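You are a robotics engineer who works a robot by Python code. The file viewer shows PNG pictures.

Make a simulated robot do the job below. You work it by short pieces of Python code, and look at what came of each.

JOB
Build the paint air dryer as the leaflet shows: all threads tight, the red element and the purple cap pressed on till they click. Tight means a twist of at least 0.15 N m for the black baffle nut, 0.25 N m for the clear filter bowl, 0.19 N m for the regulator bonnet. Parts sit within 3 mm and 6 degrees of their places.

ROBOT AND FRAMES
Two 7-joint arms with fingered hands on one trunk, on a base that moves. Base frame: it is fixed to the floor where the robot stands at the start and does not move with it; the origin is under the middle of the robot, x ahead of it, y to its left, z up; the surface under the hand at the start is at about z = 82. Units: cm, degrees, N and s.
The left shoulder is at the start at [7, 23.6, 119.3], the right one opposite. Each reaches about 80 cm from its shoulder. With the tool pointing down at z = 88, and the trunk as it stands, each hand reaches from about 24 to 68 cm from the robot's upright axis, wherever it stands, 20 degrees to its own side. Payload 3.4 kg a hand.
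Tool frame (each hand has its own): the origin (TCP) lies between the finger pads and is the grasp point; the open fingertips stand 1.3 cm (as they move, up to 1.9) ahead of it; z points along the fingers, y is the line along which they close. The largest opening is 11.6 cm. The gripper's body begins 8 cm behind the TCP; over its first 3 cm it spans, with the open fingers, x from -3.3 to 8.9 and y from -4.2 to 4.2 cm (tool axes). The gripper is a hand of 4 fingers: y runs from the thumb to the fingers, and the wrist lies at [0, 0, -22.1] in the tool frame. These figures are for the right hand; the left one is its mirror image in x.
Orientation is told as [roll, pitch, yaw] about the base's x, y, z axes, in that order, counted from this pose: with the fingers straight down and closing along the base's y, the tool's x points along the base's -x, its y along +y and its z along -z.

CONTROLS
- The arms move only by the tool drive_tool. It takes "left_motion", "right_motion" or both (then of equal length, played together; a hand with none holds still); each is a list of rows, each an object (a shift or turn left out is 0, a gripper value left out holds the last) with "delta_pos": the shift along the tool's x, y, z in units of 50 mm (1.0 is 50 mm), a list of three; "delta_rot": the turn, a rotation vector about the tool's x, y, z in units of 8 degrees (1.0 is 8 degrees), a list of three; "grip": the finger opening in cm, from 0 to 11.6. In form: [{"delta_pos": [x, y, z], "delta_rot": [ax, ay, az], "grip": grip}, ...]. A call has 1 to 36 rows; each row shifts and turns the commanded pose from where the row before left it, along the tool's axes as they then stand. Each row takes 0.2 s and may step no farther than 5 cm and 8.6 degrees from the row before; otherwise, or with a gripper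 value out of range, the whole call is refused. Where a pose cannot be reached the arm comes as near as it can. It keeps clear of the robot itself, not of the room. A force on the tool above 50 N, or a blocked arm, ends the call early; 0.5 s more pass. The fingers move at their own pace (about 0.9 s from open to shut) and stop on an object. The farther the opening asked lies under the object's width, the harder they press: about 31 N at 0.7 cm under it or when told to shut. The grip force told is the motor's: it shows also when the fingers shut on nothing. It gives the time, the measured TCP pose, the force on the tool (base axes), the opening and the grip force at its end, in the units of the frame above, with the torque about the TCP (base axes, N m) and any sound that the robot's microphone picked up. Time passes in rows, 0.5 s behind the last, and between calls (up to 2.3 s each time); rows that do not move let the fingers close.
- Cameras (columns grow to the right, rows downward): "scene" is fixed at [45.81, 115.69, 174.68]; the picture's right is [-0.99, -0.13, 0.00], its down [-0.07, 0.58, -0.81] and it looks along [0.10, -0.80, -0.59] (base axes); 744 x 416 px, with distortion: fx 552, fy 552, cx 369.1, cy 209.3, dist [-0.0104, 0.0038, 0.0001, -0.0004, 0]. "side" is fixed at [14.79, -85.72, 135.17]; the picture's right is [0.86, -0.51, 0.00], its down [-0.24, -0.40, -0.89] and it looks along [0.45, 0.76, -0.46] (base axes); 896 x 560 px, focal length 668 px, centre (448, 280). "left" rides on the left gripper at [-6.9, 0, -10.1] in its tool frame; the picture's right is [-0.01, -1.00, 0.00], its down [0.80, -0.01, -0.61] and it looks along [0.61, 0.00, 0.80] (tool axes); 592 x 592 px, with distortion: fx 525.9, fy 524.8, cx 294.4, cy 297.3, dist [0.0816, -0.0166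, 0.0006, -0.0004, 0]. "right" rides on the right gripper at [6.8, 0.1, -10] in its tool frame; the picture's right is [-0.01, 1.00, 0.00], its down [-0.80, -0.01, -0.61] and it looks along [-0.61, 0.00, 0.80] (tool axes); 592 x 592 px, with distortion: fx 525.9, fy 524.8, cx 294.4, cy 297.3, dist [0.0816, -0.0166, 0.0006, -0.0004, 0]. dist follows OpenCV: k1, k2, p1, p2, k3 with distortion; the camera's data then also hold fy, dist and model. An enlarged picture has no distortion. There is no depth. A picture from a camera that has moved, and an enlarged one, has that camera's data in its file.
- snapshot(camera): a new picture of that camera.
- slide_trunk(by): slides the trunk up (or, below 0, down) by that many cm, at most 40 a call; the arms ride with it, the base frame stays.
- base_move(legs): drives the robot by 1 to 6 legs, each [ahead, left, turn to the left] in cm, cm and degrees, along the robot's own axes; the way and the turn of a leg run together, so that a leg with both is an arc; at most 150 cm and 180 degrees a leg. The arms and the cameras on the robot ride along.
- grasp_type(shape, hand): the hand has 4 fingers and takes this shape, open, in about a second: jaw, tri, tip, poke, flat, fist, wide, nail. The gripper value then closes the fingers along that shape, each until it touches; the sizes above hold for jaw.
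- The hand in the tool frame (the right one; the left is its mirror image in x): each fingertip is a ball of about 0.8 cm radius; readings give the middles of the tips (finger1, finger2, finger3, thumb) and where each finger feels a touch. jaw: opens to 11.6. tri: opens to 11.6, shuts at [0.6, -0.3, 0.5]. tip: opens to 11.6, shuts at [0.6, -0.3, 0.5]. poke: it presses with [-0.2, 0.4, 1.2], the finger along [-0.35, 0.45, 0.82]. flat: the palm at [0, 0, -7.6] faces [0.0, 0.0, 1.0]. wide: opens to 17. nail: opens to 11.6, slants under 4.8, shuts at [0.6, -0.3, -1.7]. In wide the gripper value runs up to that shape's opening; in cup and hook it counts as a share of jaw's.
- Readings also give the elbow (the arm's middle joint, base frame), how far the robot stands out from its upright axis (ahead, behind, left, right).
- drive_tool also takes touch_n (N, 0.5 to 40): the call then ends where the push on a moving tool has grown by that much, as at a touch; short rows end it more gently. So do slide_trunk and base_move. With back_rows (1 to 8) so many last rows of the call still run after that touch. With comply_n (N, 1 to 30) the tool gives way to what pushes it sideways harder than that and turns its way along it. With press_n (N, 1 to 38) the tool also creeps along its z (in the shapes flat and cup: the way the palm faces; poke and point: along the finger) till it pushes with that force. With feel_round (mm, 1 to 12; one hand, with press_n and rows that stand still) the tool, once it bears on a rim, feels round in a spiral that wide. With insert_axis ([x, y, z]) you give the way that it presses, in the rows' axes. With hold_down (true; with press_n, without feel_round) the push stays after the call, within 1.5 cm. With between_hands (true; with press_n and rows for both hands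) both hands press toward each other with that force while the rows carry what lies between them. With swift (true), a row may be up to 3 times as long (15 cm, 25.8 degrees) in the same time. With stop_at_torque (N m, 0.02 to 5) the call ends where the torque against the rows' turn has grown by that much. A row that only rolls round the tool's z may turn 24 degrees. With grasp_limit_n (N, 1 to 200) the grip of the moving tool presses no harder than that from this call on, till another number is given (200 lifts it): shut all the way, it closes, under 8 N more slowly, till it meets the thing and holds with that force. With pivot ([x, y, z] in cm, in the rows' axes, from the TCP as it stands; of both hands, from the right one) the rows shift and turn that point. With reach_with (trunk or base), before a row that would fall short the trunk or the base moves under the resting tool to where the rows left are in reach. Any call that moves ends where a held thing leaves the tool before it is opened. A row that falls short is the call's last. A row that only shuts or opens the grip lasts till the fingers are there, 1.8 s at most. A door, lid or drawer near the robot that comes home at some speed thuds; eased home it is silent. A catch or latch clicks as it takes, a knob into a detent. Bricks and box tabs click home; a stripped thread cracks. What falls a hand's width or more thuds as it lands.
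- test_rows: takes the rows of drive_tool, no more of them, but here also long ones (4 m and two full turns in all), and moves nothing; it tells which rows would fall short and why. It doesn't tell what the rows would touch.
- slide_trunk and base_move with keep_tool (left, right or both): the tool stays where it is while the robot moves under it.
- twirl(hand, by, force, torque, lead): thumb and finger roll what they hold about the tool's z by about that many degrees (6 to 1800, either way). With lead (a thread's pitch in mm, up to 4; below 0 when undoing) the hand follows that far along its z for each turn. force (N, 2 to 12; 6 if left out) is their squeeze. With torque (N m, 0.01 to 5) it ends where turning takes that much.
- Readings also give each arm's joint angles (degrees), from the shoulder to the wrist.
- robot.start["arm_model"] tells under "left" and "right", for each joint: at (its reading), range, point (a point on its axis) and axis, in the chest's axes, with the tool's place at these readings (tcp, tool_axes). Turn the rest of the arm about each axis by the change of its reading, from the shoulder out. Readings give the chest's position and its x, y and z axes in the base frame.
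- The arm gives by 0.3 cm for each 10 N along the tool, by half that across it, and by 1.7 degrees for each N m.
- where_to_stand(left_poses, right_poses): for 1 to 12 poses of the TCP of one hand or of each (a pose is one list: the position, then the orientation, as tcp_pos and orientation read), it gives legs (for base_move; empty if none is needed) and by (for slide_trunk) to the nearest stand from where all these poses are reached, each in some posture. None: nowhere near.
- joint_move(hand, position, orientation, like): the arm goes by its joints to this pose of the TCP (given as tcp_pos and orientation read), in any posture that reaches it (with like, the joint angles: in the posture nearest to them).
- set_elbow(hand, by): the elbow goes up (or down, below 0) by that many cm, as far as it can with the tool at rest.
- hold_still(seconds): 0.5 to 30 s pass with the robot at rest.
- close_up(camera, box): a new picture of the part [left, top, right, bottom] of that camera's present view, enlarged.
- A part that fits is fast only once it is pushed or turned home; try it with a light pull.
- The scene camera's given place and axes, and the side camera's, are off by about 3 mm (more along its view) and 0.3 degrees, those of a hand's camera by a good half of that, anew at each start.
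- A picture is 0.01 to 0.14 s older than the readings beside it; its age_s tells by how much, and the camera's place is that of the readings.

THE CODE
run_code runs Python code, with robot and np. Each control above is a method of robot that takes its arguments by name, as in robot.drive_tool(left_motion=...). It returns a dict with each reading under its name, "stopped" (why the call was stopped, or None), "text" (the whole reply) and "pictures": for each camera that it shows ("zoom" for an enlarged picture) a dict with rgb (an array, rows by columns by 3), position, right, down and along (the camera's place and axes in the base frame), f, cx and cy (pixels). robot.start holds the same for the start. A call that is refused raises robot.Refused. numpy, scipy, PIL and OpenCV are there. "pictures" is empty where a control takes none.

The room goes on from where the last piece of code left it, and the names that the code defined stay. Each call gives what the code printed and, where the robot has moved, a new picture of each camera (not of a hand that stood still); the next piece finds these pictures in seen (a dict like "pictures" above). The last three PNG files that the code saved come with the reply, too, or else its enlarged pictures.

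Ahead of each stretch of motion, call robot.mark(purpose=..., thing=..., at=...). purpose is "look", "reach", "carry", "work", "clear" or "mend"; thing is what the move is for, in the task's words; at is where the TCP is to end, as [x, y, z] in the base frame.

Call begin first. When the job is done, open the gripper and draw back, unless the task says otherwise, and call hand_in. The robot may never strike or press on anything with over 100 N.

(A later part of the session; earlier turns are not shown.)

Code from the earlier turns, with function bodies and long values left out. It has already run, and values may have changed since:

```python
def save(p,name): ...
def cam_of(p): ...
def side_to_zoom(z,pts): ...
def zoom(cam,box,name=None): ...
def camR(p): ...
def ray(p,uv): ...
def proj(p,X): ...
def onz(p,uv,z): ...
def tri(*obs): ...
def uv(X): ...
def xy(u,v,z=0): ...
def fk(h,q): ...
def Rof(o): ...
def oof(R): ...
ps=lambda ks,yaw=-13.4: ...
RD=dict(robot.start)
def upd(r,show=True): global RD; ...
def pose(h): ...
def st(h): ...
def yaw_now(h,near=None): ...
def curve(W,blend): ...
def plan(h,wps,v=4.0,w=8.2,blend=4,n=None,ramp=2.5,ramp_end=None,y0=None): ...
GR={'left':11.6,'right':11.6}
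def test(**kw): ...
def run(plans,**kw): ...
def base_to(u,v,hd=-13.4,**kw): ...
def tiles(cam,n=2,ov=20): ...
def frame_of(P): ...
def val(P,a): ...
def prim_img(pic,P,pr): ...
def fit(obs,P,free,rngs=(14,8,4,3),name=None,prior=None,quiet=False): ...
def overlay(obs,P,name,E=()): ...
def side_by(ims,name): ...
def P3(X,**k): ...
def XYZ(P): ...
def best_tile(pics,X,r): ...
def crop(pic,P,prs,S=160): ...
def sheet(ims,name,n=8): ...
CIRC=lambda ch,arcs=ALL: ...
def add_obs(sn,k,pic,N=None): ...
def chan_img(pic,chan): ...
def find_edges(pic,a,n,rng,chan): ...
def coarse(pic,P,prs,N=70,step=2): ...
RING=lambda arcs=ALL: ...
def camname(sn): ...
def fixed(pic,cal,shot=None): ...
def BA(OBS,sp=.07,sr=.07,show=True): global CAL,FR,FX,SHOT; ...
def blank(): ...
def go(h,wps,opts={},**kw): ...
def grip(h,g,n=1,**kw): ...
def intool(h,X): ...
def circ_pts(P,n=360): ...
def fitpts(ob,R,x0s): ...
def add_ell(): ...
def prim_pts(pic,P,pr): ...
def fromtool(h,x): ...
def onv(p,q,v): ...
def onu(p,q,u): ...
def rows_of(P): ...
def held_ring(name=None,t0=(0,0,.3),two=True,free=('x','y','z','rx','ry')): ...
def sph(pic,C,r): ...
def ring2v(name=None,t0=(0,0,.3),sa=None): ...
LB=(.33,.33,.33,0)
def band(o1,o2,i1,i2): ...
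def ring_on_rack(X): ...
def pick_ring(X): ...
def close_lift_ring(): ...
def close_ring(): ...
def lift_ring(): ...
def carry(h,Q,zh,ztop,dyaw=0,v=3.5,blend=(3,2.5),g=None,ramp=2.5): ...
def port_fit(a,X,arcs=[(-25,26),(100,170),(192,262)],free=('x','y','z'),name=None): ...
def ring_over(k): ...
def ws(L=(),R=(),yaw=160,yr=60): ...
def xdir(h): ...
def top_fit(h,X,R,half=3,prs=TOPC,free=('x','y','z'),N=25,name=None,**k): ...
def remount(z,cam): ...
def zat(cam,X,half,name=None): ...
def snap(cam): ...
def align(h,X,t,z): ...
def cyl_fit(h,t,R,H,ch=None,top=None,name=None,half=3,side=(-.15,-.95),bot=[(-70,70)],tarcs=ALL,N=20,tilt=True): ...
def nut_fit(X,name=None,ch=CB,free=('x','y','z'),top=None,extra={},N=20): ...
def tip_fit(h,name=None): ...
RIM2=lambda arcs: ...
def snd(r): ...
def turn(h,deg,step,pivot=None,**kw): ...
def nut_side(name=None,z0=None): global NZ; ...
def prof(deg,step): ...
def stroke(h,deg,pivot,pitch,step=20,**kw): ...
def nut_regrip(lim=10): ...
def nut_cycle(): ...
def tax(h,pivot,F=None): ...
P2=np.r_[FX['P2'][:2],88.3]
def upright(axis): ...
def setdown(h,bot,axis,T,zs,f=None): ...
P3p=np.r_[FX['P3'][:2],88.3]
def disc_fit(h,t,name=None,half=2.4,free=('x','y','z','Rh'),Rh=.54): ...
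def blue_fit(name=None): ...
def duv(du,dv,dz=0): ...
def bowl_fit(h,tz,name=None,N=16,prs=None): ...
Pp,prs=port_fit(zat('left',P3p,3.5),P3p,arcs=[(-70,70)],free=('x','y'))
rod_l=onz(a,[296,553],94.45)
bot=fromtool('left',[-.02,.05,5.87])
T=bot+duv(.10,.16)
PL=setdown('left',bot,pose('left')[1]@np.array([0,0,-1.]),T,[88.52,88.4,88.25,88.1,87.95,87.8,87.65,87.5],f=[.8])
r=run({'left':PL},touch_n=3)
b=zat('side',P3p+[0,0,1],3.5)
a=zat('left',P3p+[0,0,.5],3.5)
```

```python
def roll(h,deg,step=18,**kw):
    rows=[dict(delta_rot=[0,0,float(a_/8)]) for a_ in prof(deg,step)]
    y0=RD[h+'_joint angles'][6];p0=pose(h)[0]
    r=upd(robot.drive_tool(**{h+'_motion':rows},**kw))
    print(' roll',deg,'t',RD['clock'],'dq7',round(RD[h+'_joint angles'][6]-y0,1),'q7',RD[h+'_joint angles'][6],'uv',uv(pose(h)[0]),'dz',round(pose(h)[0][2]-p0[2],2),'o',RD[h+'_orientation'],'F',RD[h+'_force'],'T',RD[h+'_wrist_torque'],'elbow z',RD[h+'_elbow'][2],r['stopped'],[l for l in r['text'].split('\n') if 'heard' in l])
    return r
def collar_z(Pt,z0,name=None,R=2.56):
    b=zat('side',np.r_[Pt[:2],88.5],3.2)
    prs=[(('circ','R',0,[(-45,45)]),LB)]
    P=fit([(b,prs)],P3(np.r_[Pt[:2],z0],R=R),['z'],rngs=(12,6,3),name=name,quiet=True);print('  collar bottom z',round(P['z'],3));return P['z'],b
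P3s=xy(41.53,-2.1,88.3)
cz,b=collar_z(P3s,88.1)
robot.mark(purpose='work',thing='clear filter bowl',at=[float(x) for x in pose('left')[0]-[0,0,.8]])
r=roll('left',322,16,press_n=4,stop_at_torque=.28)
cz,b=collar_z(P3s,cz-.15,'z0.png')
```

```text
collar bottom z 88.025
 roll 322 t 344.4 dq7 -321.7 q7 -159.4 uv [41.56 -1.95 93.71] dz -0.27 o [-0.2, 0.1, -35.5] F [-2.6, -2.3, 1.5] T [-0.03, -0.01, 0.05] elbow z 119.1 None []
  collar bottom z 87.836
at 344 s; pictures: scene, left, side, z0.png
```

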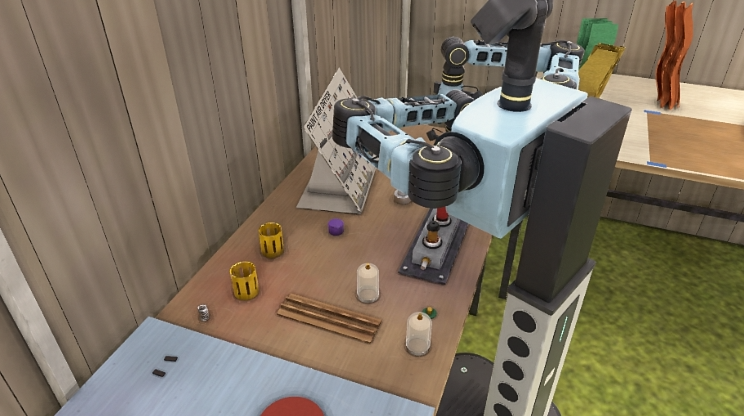

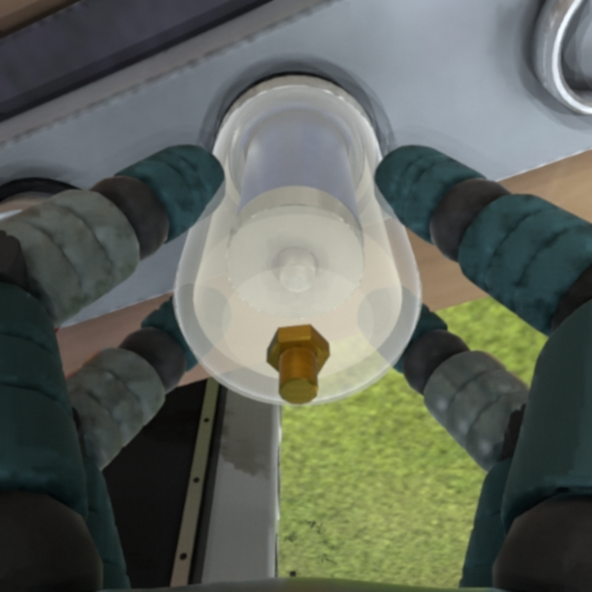

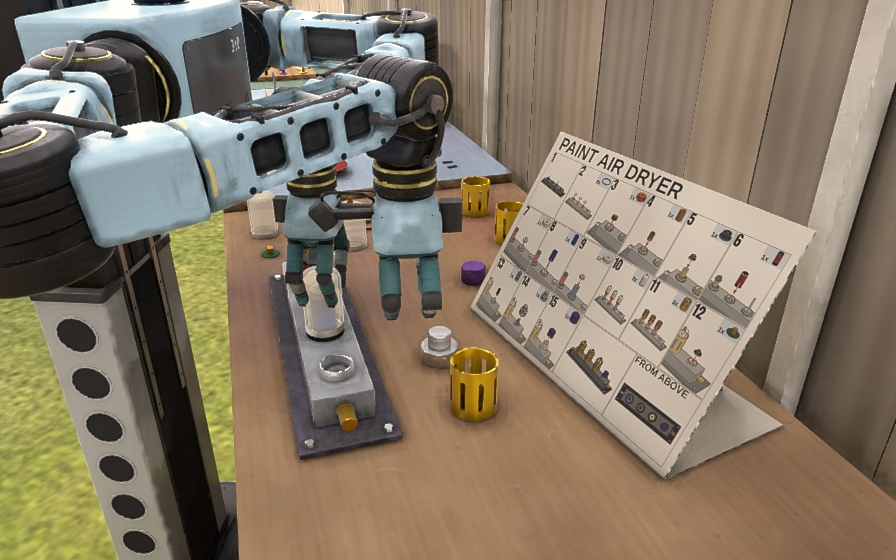

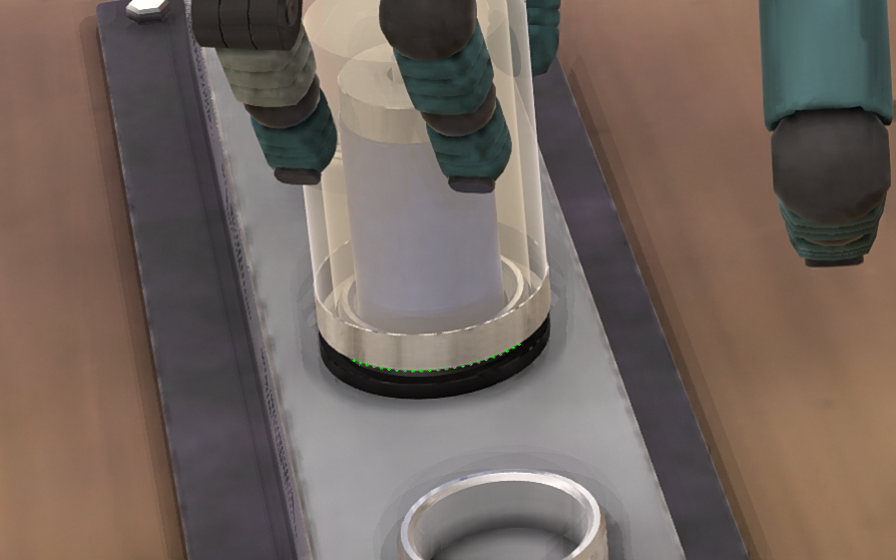

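```python
def rewind(h,deg=322,g=4.7,lim=12,shift=None,n=1):
    d=np.zeros(3) if shift is None else pose(h)[1].T@np.array(shift,float)
    rows=[dict(delta_pos=[0,0,0],grip=g),dict(delta_pos=[float(x) for x in d/5])] if shift is not None else [dict(delta_pos=[0,0,0],grip=g)]
    rows+=[dict(delta_rot=[0,0,float(a_/8)]) for a_ in prof(-deg,23)]
    r=upd(robot.drive_tool(**{h+'_motion':rows}));print(' rewound: F',RD[h+'_force'],uv(pose(h)[0]),'q7',RD[h+'_joint angles'][6],r['stopped'],r.get(h+'_touch'))
    r=upd(robot.drive_tool(**{h+'_motion':[dict(delta_pos=[0,0,0],grip=0)]+[dict(delta_pos=[0,0,0])]*n},grasp_limit_n=lim));GR[h]=0
    print(' grip',RD[h+'_gripper_force'],RD[h+'_opening'],'F',RD[h+'_force'],r.get(h+'_touch'));return r
r=rewind('left',shift=[-.07,-.07,0])
r=roll('left',322,18,press_n=3,stop_at_torque=.28)
cz,b=collar_z(P3s,cz-.15,'z0.png')
```

```text
rewound: F [-0.1, 0.1, 0.9] [41.41 -1.99 93.58] q7 161.8 None None
 grip 9.6 3.39 F [-0.7, -0.7, 0.1] [[-1.56, 1.89, 0.44], [1.65, 1.91, 0.4], [1.63, -2.05, 0.39], [-1.57, -2.03, 0.36]]
 roll 322 t 356.3 dq7 -321.4 q7 -159.7 uv [41.46 -2.03 93.39] dz -0.18 o [-0.2, 0.2, -35.9] F [0.0, -0.2, 1.5] T [0.01, 0.02, 0.01] elbow z 118.22 None []
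  collar bottom z 87.652
at 356 s; pictures: scene, left, side, z0.png
```

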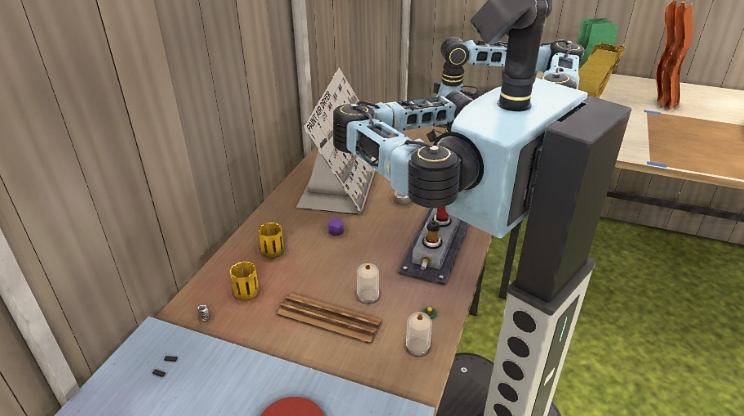

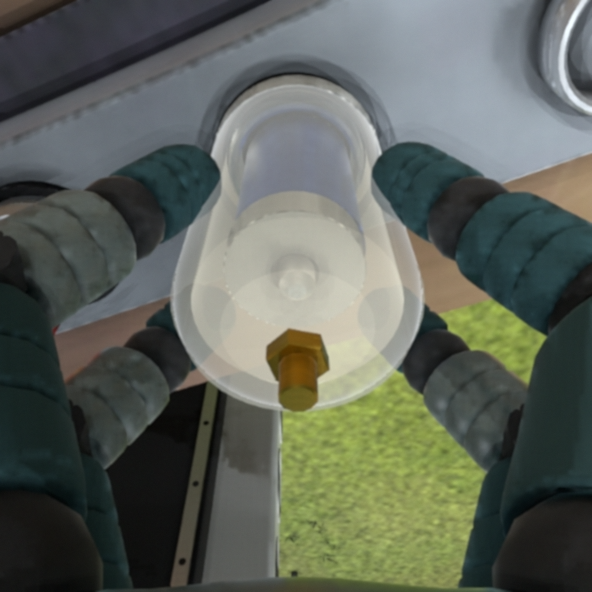

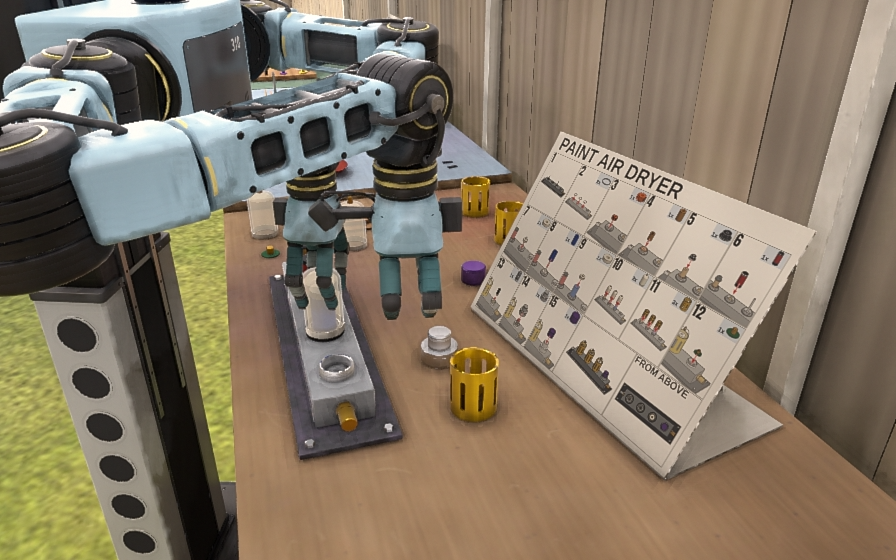

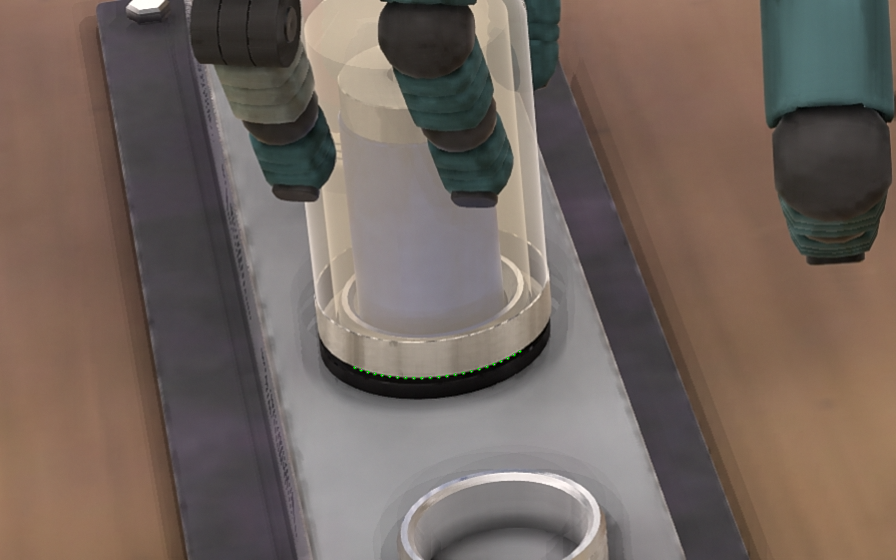

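```python
r=rewind('left',lim=12)
r=roll('left',322,13,press_n=3,stop_at_torque=.15)
cz,b=collar_z(P3s,cz-.1,'z0.png')
```

```text
rewound: F [-0.4, -0.4, 0.0] [41.36 -2.02 93.26] q7 159.6 None None
 grip 12.2 3.44 F [-0.4, 0.2, 1.0] [[-1.48, 2.07, 0.42], [1.45, 2.0, 0.36], [1.41, -2.06, 0.44], [-1.54, -1.99, 0.45]]
 roll 322 t 368.6 dq7 -319.4 q7 -159.9 uv [41.4  -1.93 92.98] dz -0.27 o [-0.3, 0.1, -35.9] F [-1.0, 1.1, 2.2] T [0.03, 0.03, 0.05] elbow z 117.2 None []
  collar bottom z 87.481
at 369 s; pictures: scene, left, side, z0.png
```

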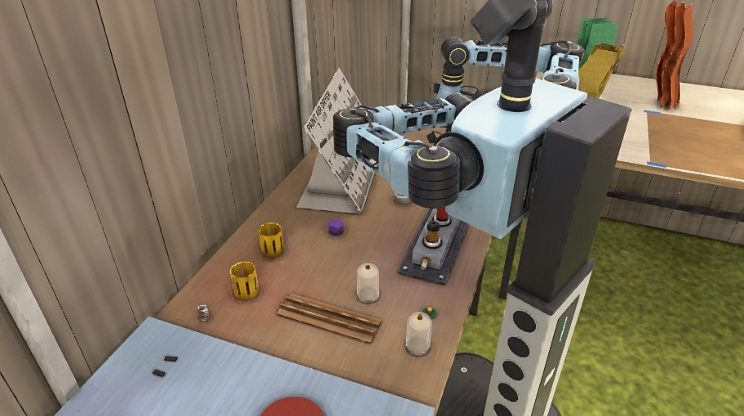

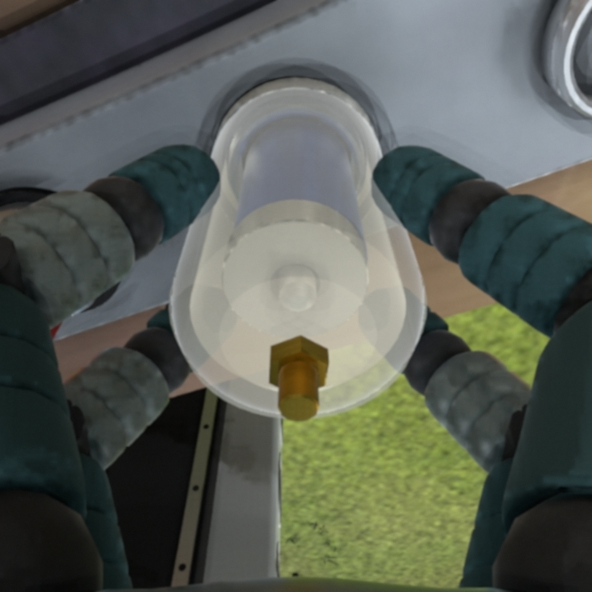

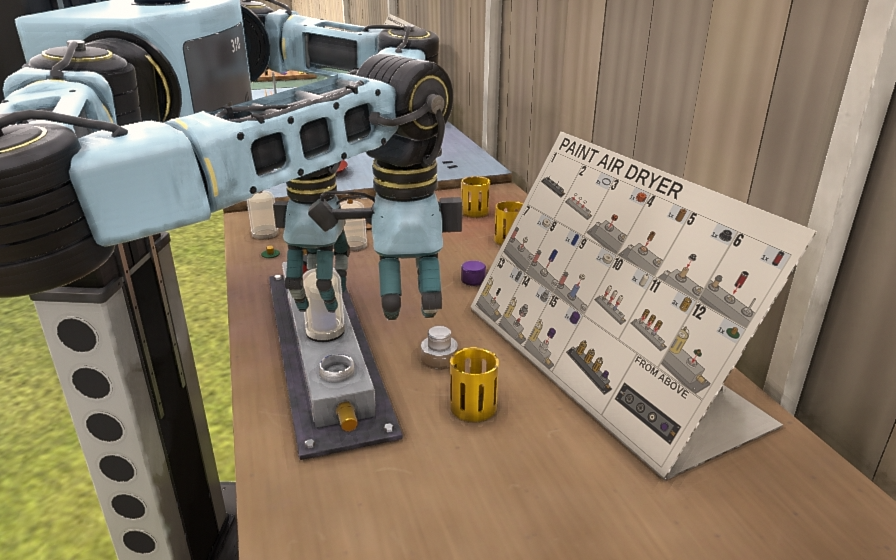

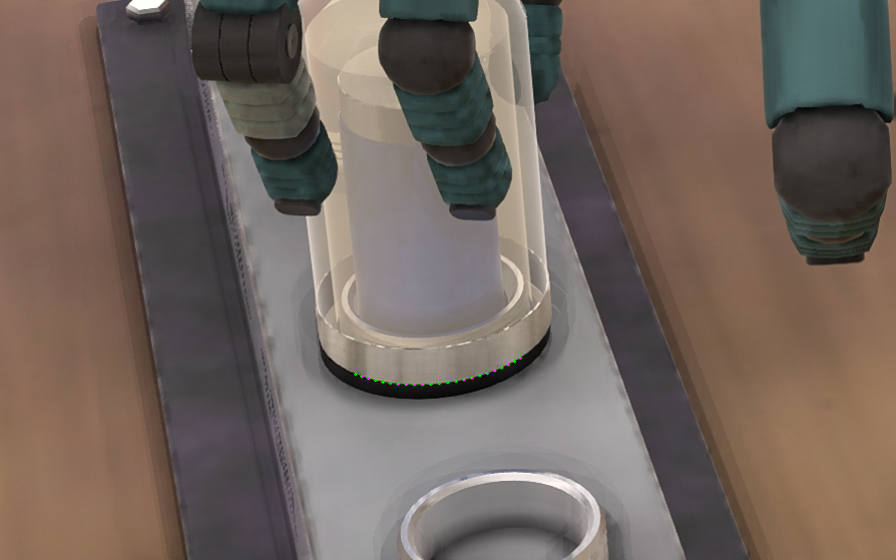

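```python
r=rewind('left',lim=15,shift=[0,0,.25])
r=roll('left',322,10,press_n=3,stop_at_torque=.15)
cz,b=collar_z(P3s,cz-.05,'z0.png')
```

```text
rewound: F [-0.5, 0.6, 0.9] [41.5  -2.02 93.05] q7 158.5 None None
 grip 12.3 3.46 F [-0.9, -1.8, -0.2] [[-1.45, 1.97, 0.46], [1.4, 2.02, 0.32], [1.54, -2.01, 0.41], [-1.49, -2.07, 0.41]]
 roll 322 t 378.8 dq7 -136.7 q7 21.9 uv [41.43 -2.12 93.  ] dz -0.01 o [0.3, -0.2, 147.0] F [-1.0, -2.2, 1.2] T [-0.01, -0.02, -0.4] elbow z 113.32 stopped in row 17 (left hand): the torque grew by the amount asked; the commanded pose is now the measured one []
  collar bottom z 87.401
at 379 s; pictures: scene, left, side, z0.png
```

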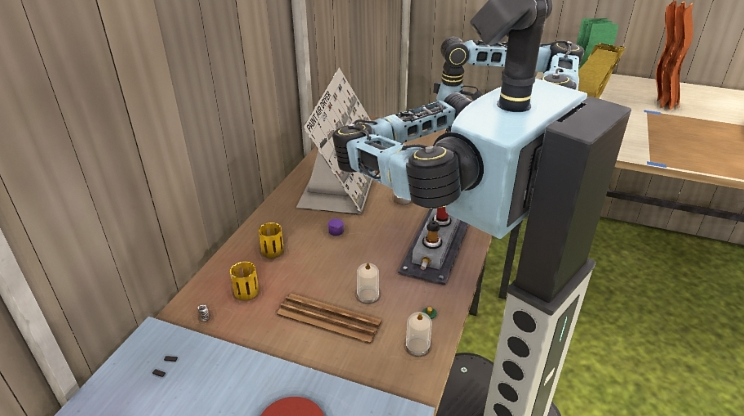

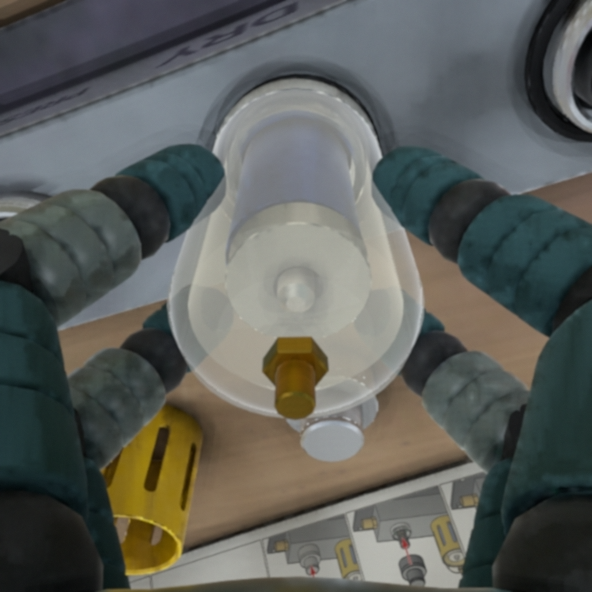

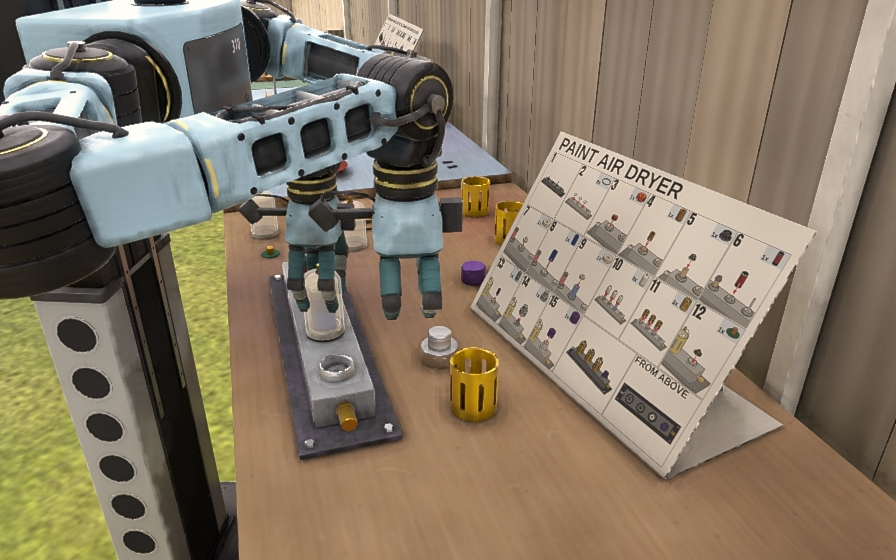

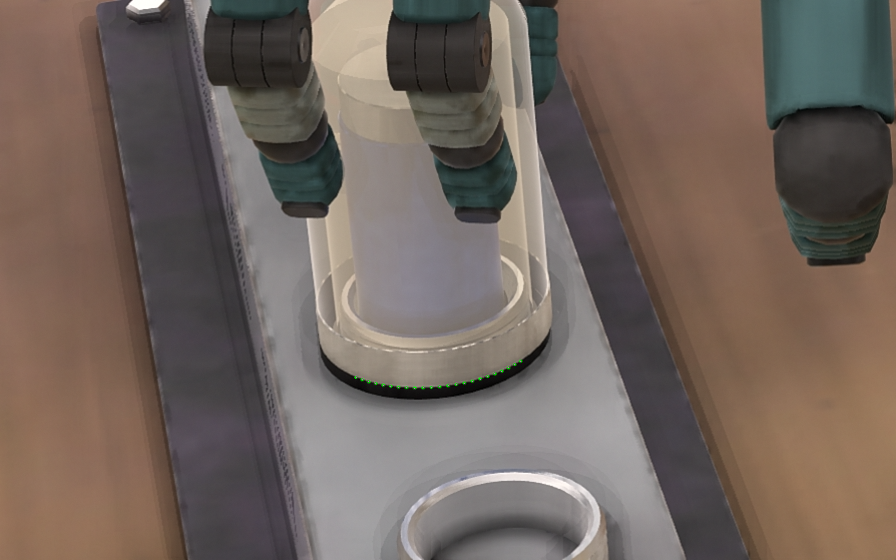

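```python
def nudge(h,deg,n=2,**kw):
    y0=RD[h+'_orientation'][2]
    r=upd(robot.drive_tool(**{h+'_motion':[dict(delta_rot=[0,0,deg/n/8])]*n},**kw))
    print(' nudge',deg,'yaw',y0,'->',RD[h+'_orientation'][2],'T',RD[h+'_wrist_torque'],'F',RD[h+'_force'],'grip',RD[h+'_gripper_force'],r['stopped'],[l for l in r['text'].split('\n') if 'heard' in l]);return RD[h+'_wrist_torque'][2]
tipz=lambda h,Pt: zat(h,np.r_[Pt[:2],96.3],1.5)['rgb']
i0=tipz('left',P3s)
t1=nudge('left',4,3)
i1=tipz('left',P3s);side_by([i0,i1],'z0.png')
```

```text
nudge 4 yaw 147.0 -> 144.9 T [-0.02, 0.02, 0.18] F [-3.0, -2.1, 0.7] grip 14.9 None []
at 380 s; pictures: scene, side, z0.png
```

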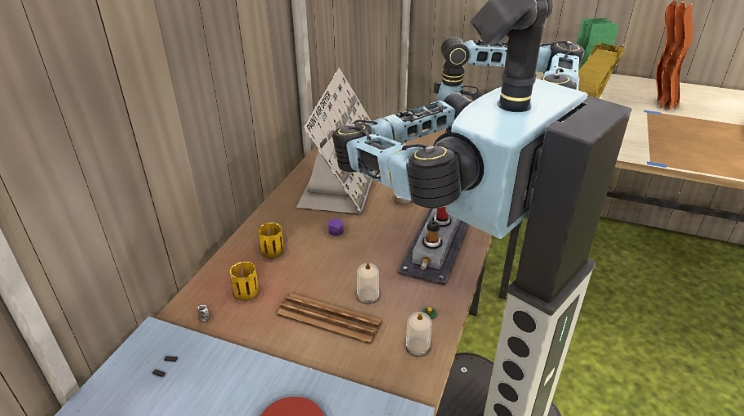

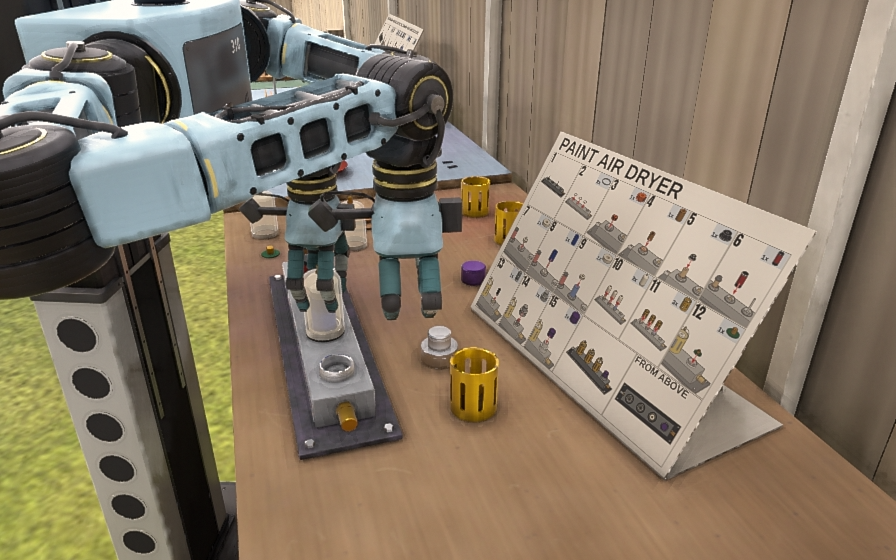

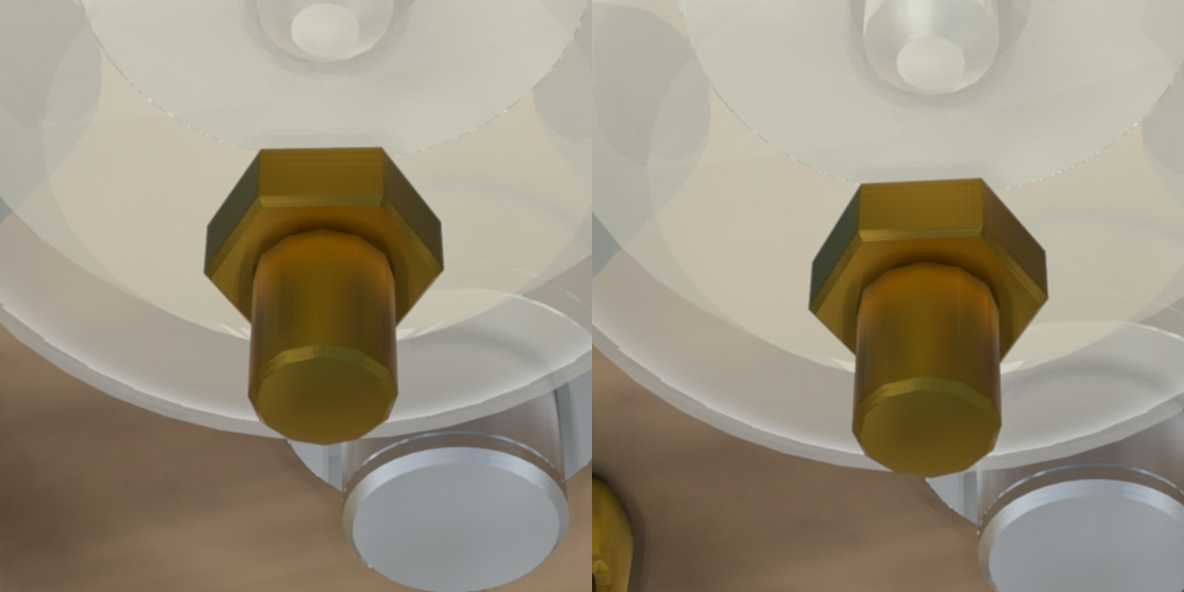

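```python
t1=nudge('left',1.5,2)
i2=tipz('left',P3s);side_by([i1,i2],'z0.png')
```

```text
nudge 1.5 yaw 144.9 -> 143.8 T [0.05, 0.0, 0.37] F [-1.7, -0.2, 0.8] grip 14.6 None []
at 381 s; pictures: scene, side, z0.png
```

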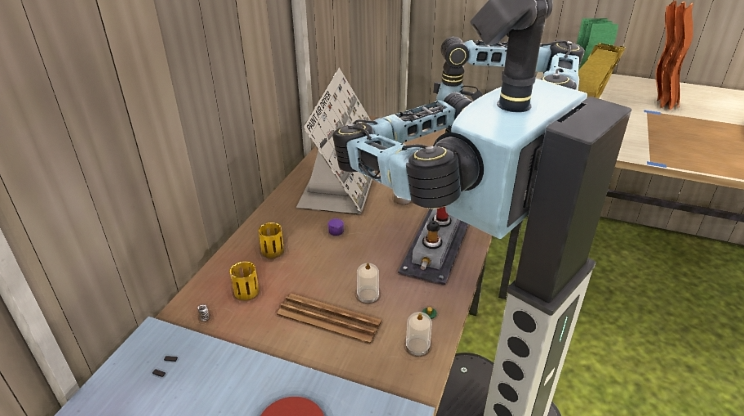

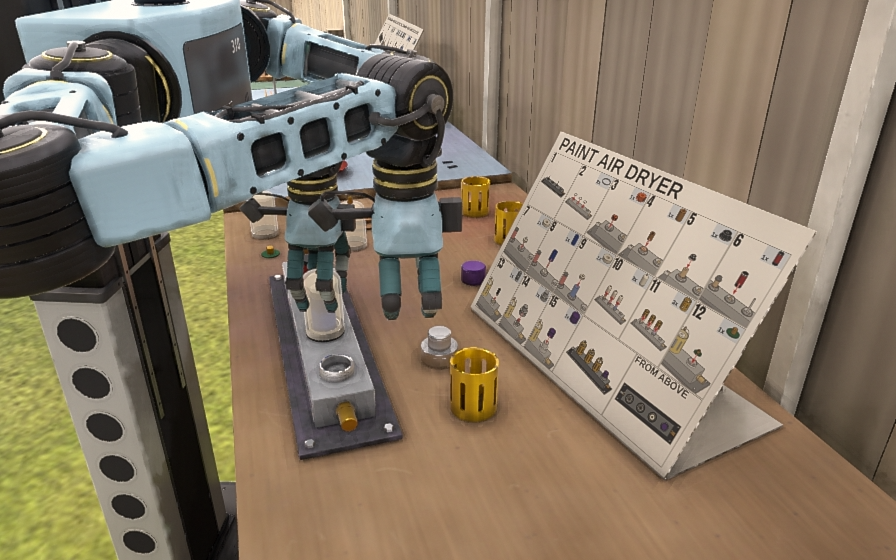

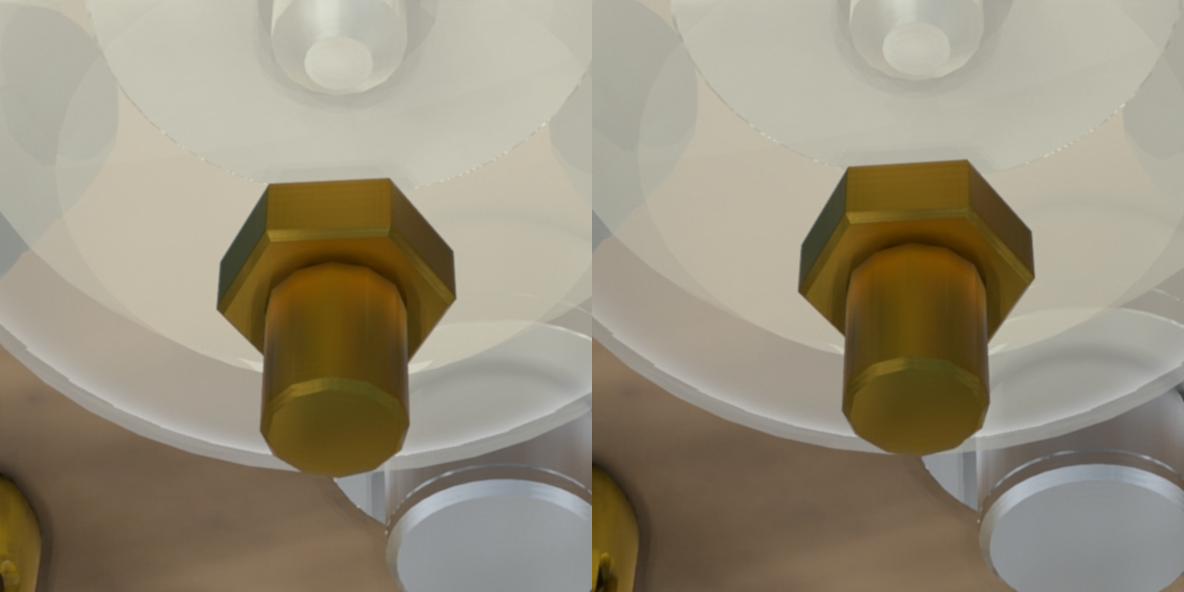

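```python
p=pose('left')[0]
robot.mark(purpose='clear',thing='clear filter bowl',at=[p[0],p[1],101.5])
r=upd(robot.drive_tool(left_motion=[dict(delta_pos=[0,0,0],grip=5.4)]));GR['left']=5.4
r=go('left',[([p[0],p[1],100],0),(xy(45,3,101.5),0)],v=3,blend=1.5);snd(r)
cz,b=collar_z(P3s,87.4,'z0.png')
XA=xy(51.72,35.41,91.85)
robot.mark(purpose='reach',thing='clear filter bowl',at=[XA[0],XA[1],88.1])
r=base_to(7.5,12,-8.4);st('left');st('right')
```

```text
left t 384.1 p [ 44.38  -7.4  101.3 ] uv [44.89  3.09] o [0.3, 0.3, 143.3] F [-0.4, -1.2, 0.6] T [0.03, 0.0, 0.01] open 5.4 0.1 q [86.7, 4.7, -80.4, 115.7, 90.5, -99.6, 18.8] stopped None
   err [-0.09  0.11 -0.2 ] rows 7
["left joints allow a turn about the tool's z of: [190.0, -150.0]"]
  collar bottom z 87.409
base [10.04, 9.89, -9.1] [ 7.47 11.95] None
left t 386.3 p [ 35.64  -0.31 101.47] uv [34.74  7.96] o [0.2, 0.4, 169.2] F [-0.8, -0.5, 0.2] T [-0.01, 0.01, -0.03] open 5.4 0.1 q [86.7, 4.8, -80.4, 115.7, 90.5, -99.7, 18.8] stopped None
right t 386.3 p [ 44.4  -24.16 100.02] uv [ 48.79 -13.21] o [0.0, -0.2, 1.2] F [-1.0, 0.2, 0.4] T [0.01, 0.01, -0.01] open 2.73 0.1 q [85.3, 74.3, -79.7, 123.4, 92.0, -95.4, -51.0] stopped None
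at 386 s; pictures: scene, right, left, side, z0.png
```

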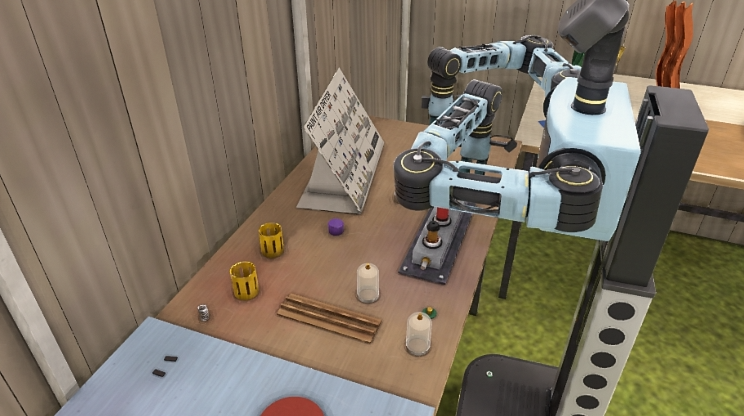

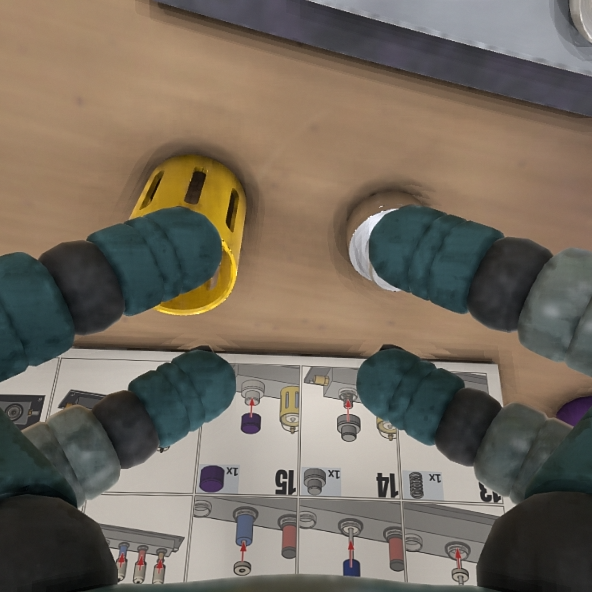

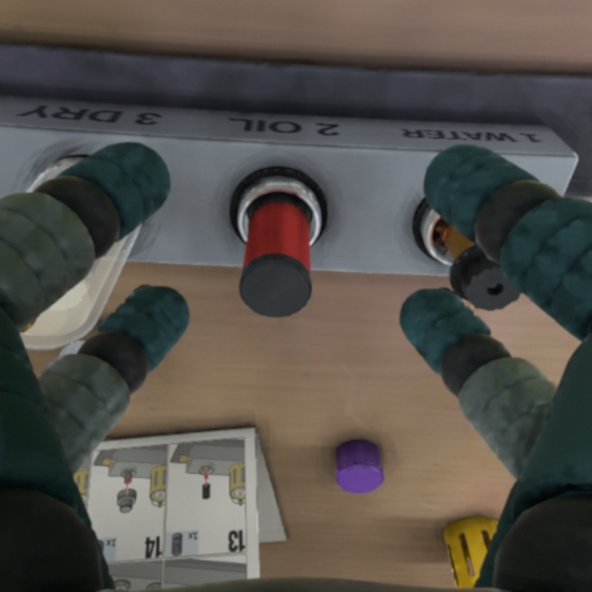

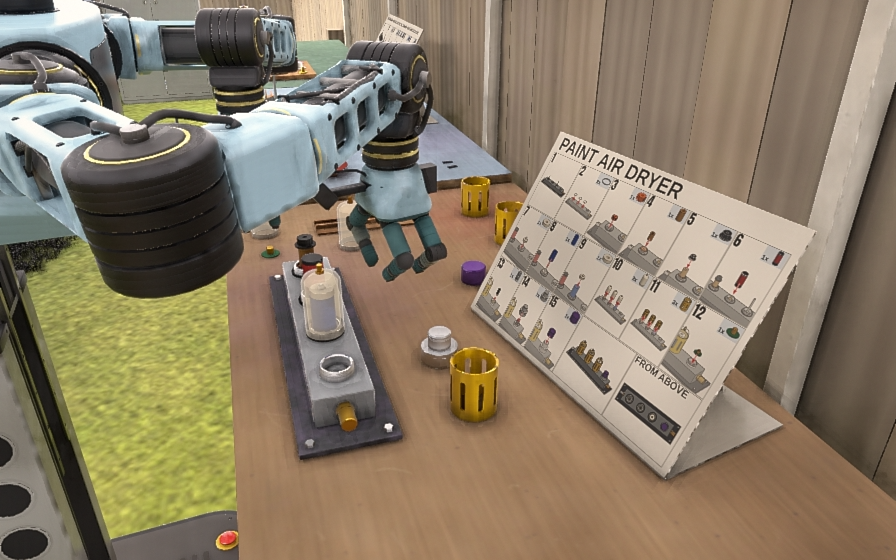

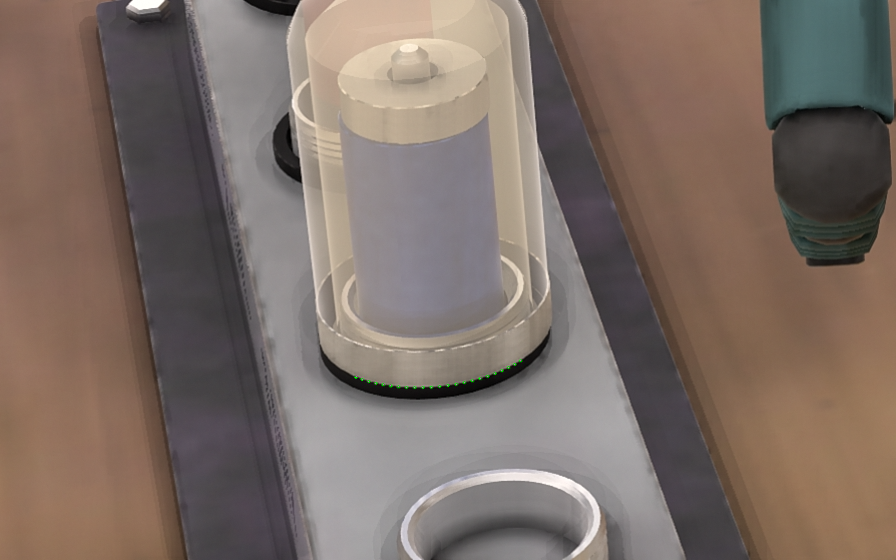

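```python
Pp2,prs=port_fit(zat('left',P2,3.5),P2,arcs=[(-110,110)],free=('x','y'))
PL=plan('left',[([XA[0],XA[1],99],75,5.4),([XA[0],XA[1],94],80)],v=4,blend=4)
t=test(left=PL);print(t,len(PL))
if t.startswith('every'):
    r=run({'left':PL})
    P,bot,ax=bowl_fit('left',pose('left')[0][2]-82.07,'z0.png',N=24)
```

```text
{'x': 41.877, 'y': -2.351, 'z': 88.3, 'R': 2.0} n 44 med 0.11 in1.5 1.0
port [41.28  7.42 88.3 ]
every row is in reach
left fingertips at the last pose, as now bent (base frame): [[61.3, 19.4, 93.4], [62.6, 23.0, 93.5], [56.1, 25.5, 93.5], [54.8, 21.9, 93.5]] 14
left t 390.1 p [58.77 22.29 94.05] uv [52.  35.3] o [0.0, 0.2, -110.6] F [0.0, 0.1, 0.3] T [-0.01, 0.03, -0.05] open 5.4 0.0 q [75.2, 50.6, -78.8, 106.5, 80.8, -92.3, 43.1] stopped None
   err [ 0.25 -0.17  0.05] rows 13
{'x': 58.357, 'y': 22.439, 'z': 82.232, 'Rc': 2.55, 'R': 2.549, 'Rt': 0.331, 'Ri': 2.15, 'H': 9.78, 'rx': 0.386, 'ry': 0.026} n 149 med 0.28 in1.5 0.97
  bottom [51.57 35.35 82.23] tool [-0.05 -0.44 11.82] axis in tool (deg) [-0.2  0.2] tip [51.59 35.29 92.01]
at 390 s; pictures: scene, left, side, z0.png
```

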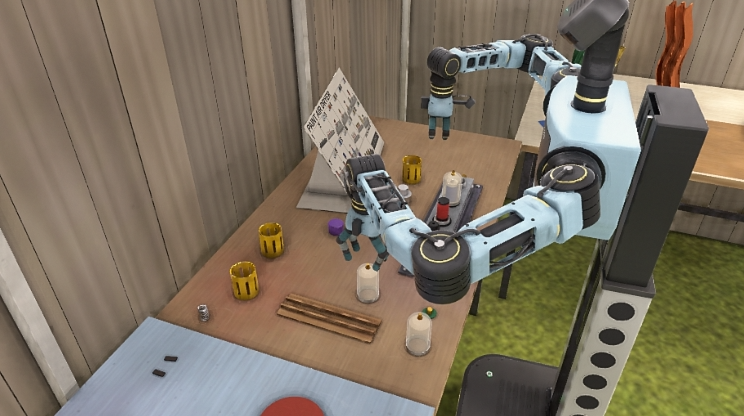

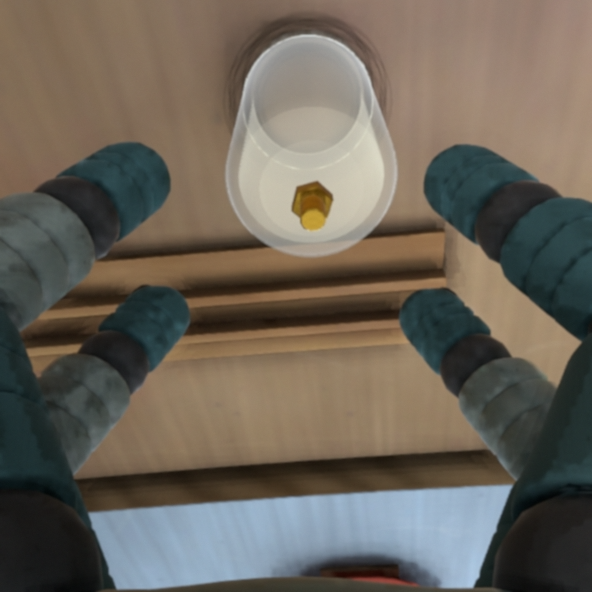

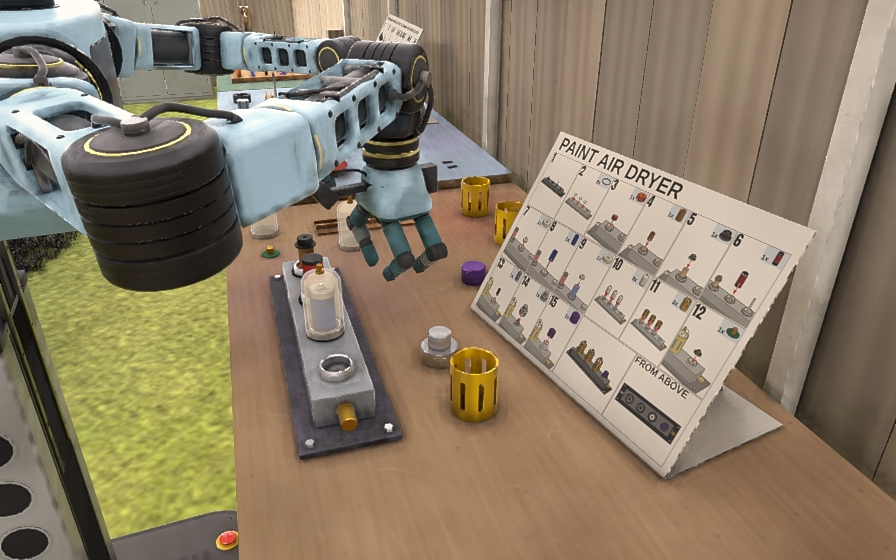

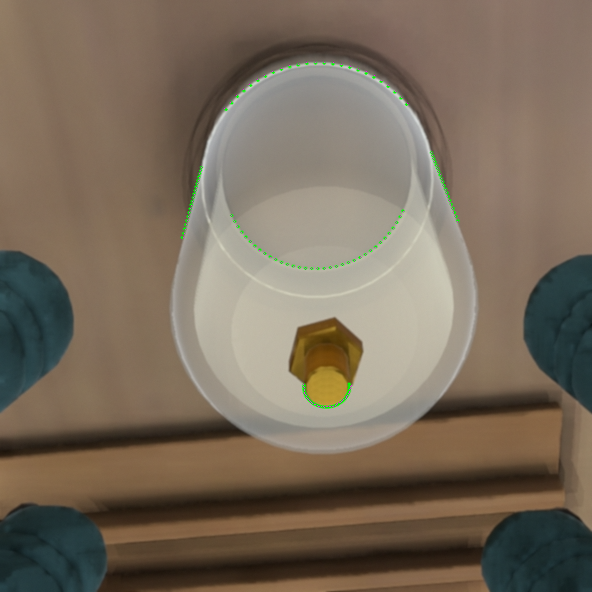

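```python
Xc=bot+4*ax
r=go('left',[([Xc[0],Xc[1],92.5],0),([Xc[0],Xc[1],88.4],0)],v=1.8,blend=.7,ramp=1.5,ramp_end=2)
P,bot,ax=bowl_fit('left',pose('left')[0][2]-82.07,N=20)
t=intool('left',bot+5.8*ax)
r=upd(robot.drive_tool(left_motion=[dict(delta_pos=[float(t[0]/5),float(t[1]/5),0],grip=4.4),dict(delta_pos=[0,0,0],grip=0)]+[dict(delta_pos=[0,0,0])]*2,grasp_limit_n=10));GR['left']=0
st('left');print(RD['left_fingertips'],r.get('left_touch'))
P,bot,ax=bowl_fit('left',pose('left')[0][2]-82.07,'z1.png');TB=intool('left',bot);TB[2]=pose('left')[0][2]-82.08;print(TB)
```

```text
left t 391.7 p [58.27 22.43 88.44] uv [51.49 35.32] o [0.2, -0.3, -110.7] F [0.2, -0.5, -0.3] T [0.02, -0.01, 0.02] open 5.4 0.1 q [69.3, 50.6, -81.4, 105.4, 75.5, -85.8, 42.6] stopped None
   err [-0.09  0.02  0.04] rows 5
{'x': 58.386, 'y': 22.434, 'z': 82.158, 'Rc': 2.55, 'R': 2.549, 'Rt': 0.331, 'Ri': 2.15, 'H': 9.78, 'rx': 0.57, 'ry': -0.189} n 150 med 0.36 in1.5 0.99
  bottom [51.6  35.35 82.16] tool [0.08 0.08 6.28] axis in tool (deg) [-0.9  0.2] tip [51.59 35.25 91.94]
left t 393.1 p [58.37 22.38 88.34] uv [51.59 35.3 ] o [0.2, -0.3, -110.7] F [-1.1, 0.0, -0.3] T [-0.04, 0.0, -0.03] open 3.39 9.8 q [69.3, 50.3, -81.4, 105.1, 75.5, -85.8, 42.6] stopped None
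[[-1.92, 2.31, 0.44], [1.84, 2.47, 0.38], [1.94, -2.42, 0.41], [-1.92, -2.39, 0.37]] [[-1.61, 1.81, 0.38], [1.58, 1.94, 0.4], [1.65, -2.01, 0.39], [-1.58, -1.76, 0.31]]
{'x': 58.375, 'y': 22.389, 'z': 82.219, 'Rc': 2.55, 'R': 2.549, 'Rt': 0.331, 'Ri': 2.15, 'H': 9.78, 'rx': -0.178, 'ry': -0.35} n 109 med 0.24 in1.5 0.86
  bottom [51.6  35.31 82.22] tool [ 0.04 -0.02  6.12] axis in tool (deg) [-0.3 -0.2] tip [51.53 35.32 92.  ]
[ 0.04 -0.02  6.26]
at 393 s; pictures: scene, left, side, z1.png
```

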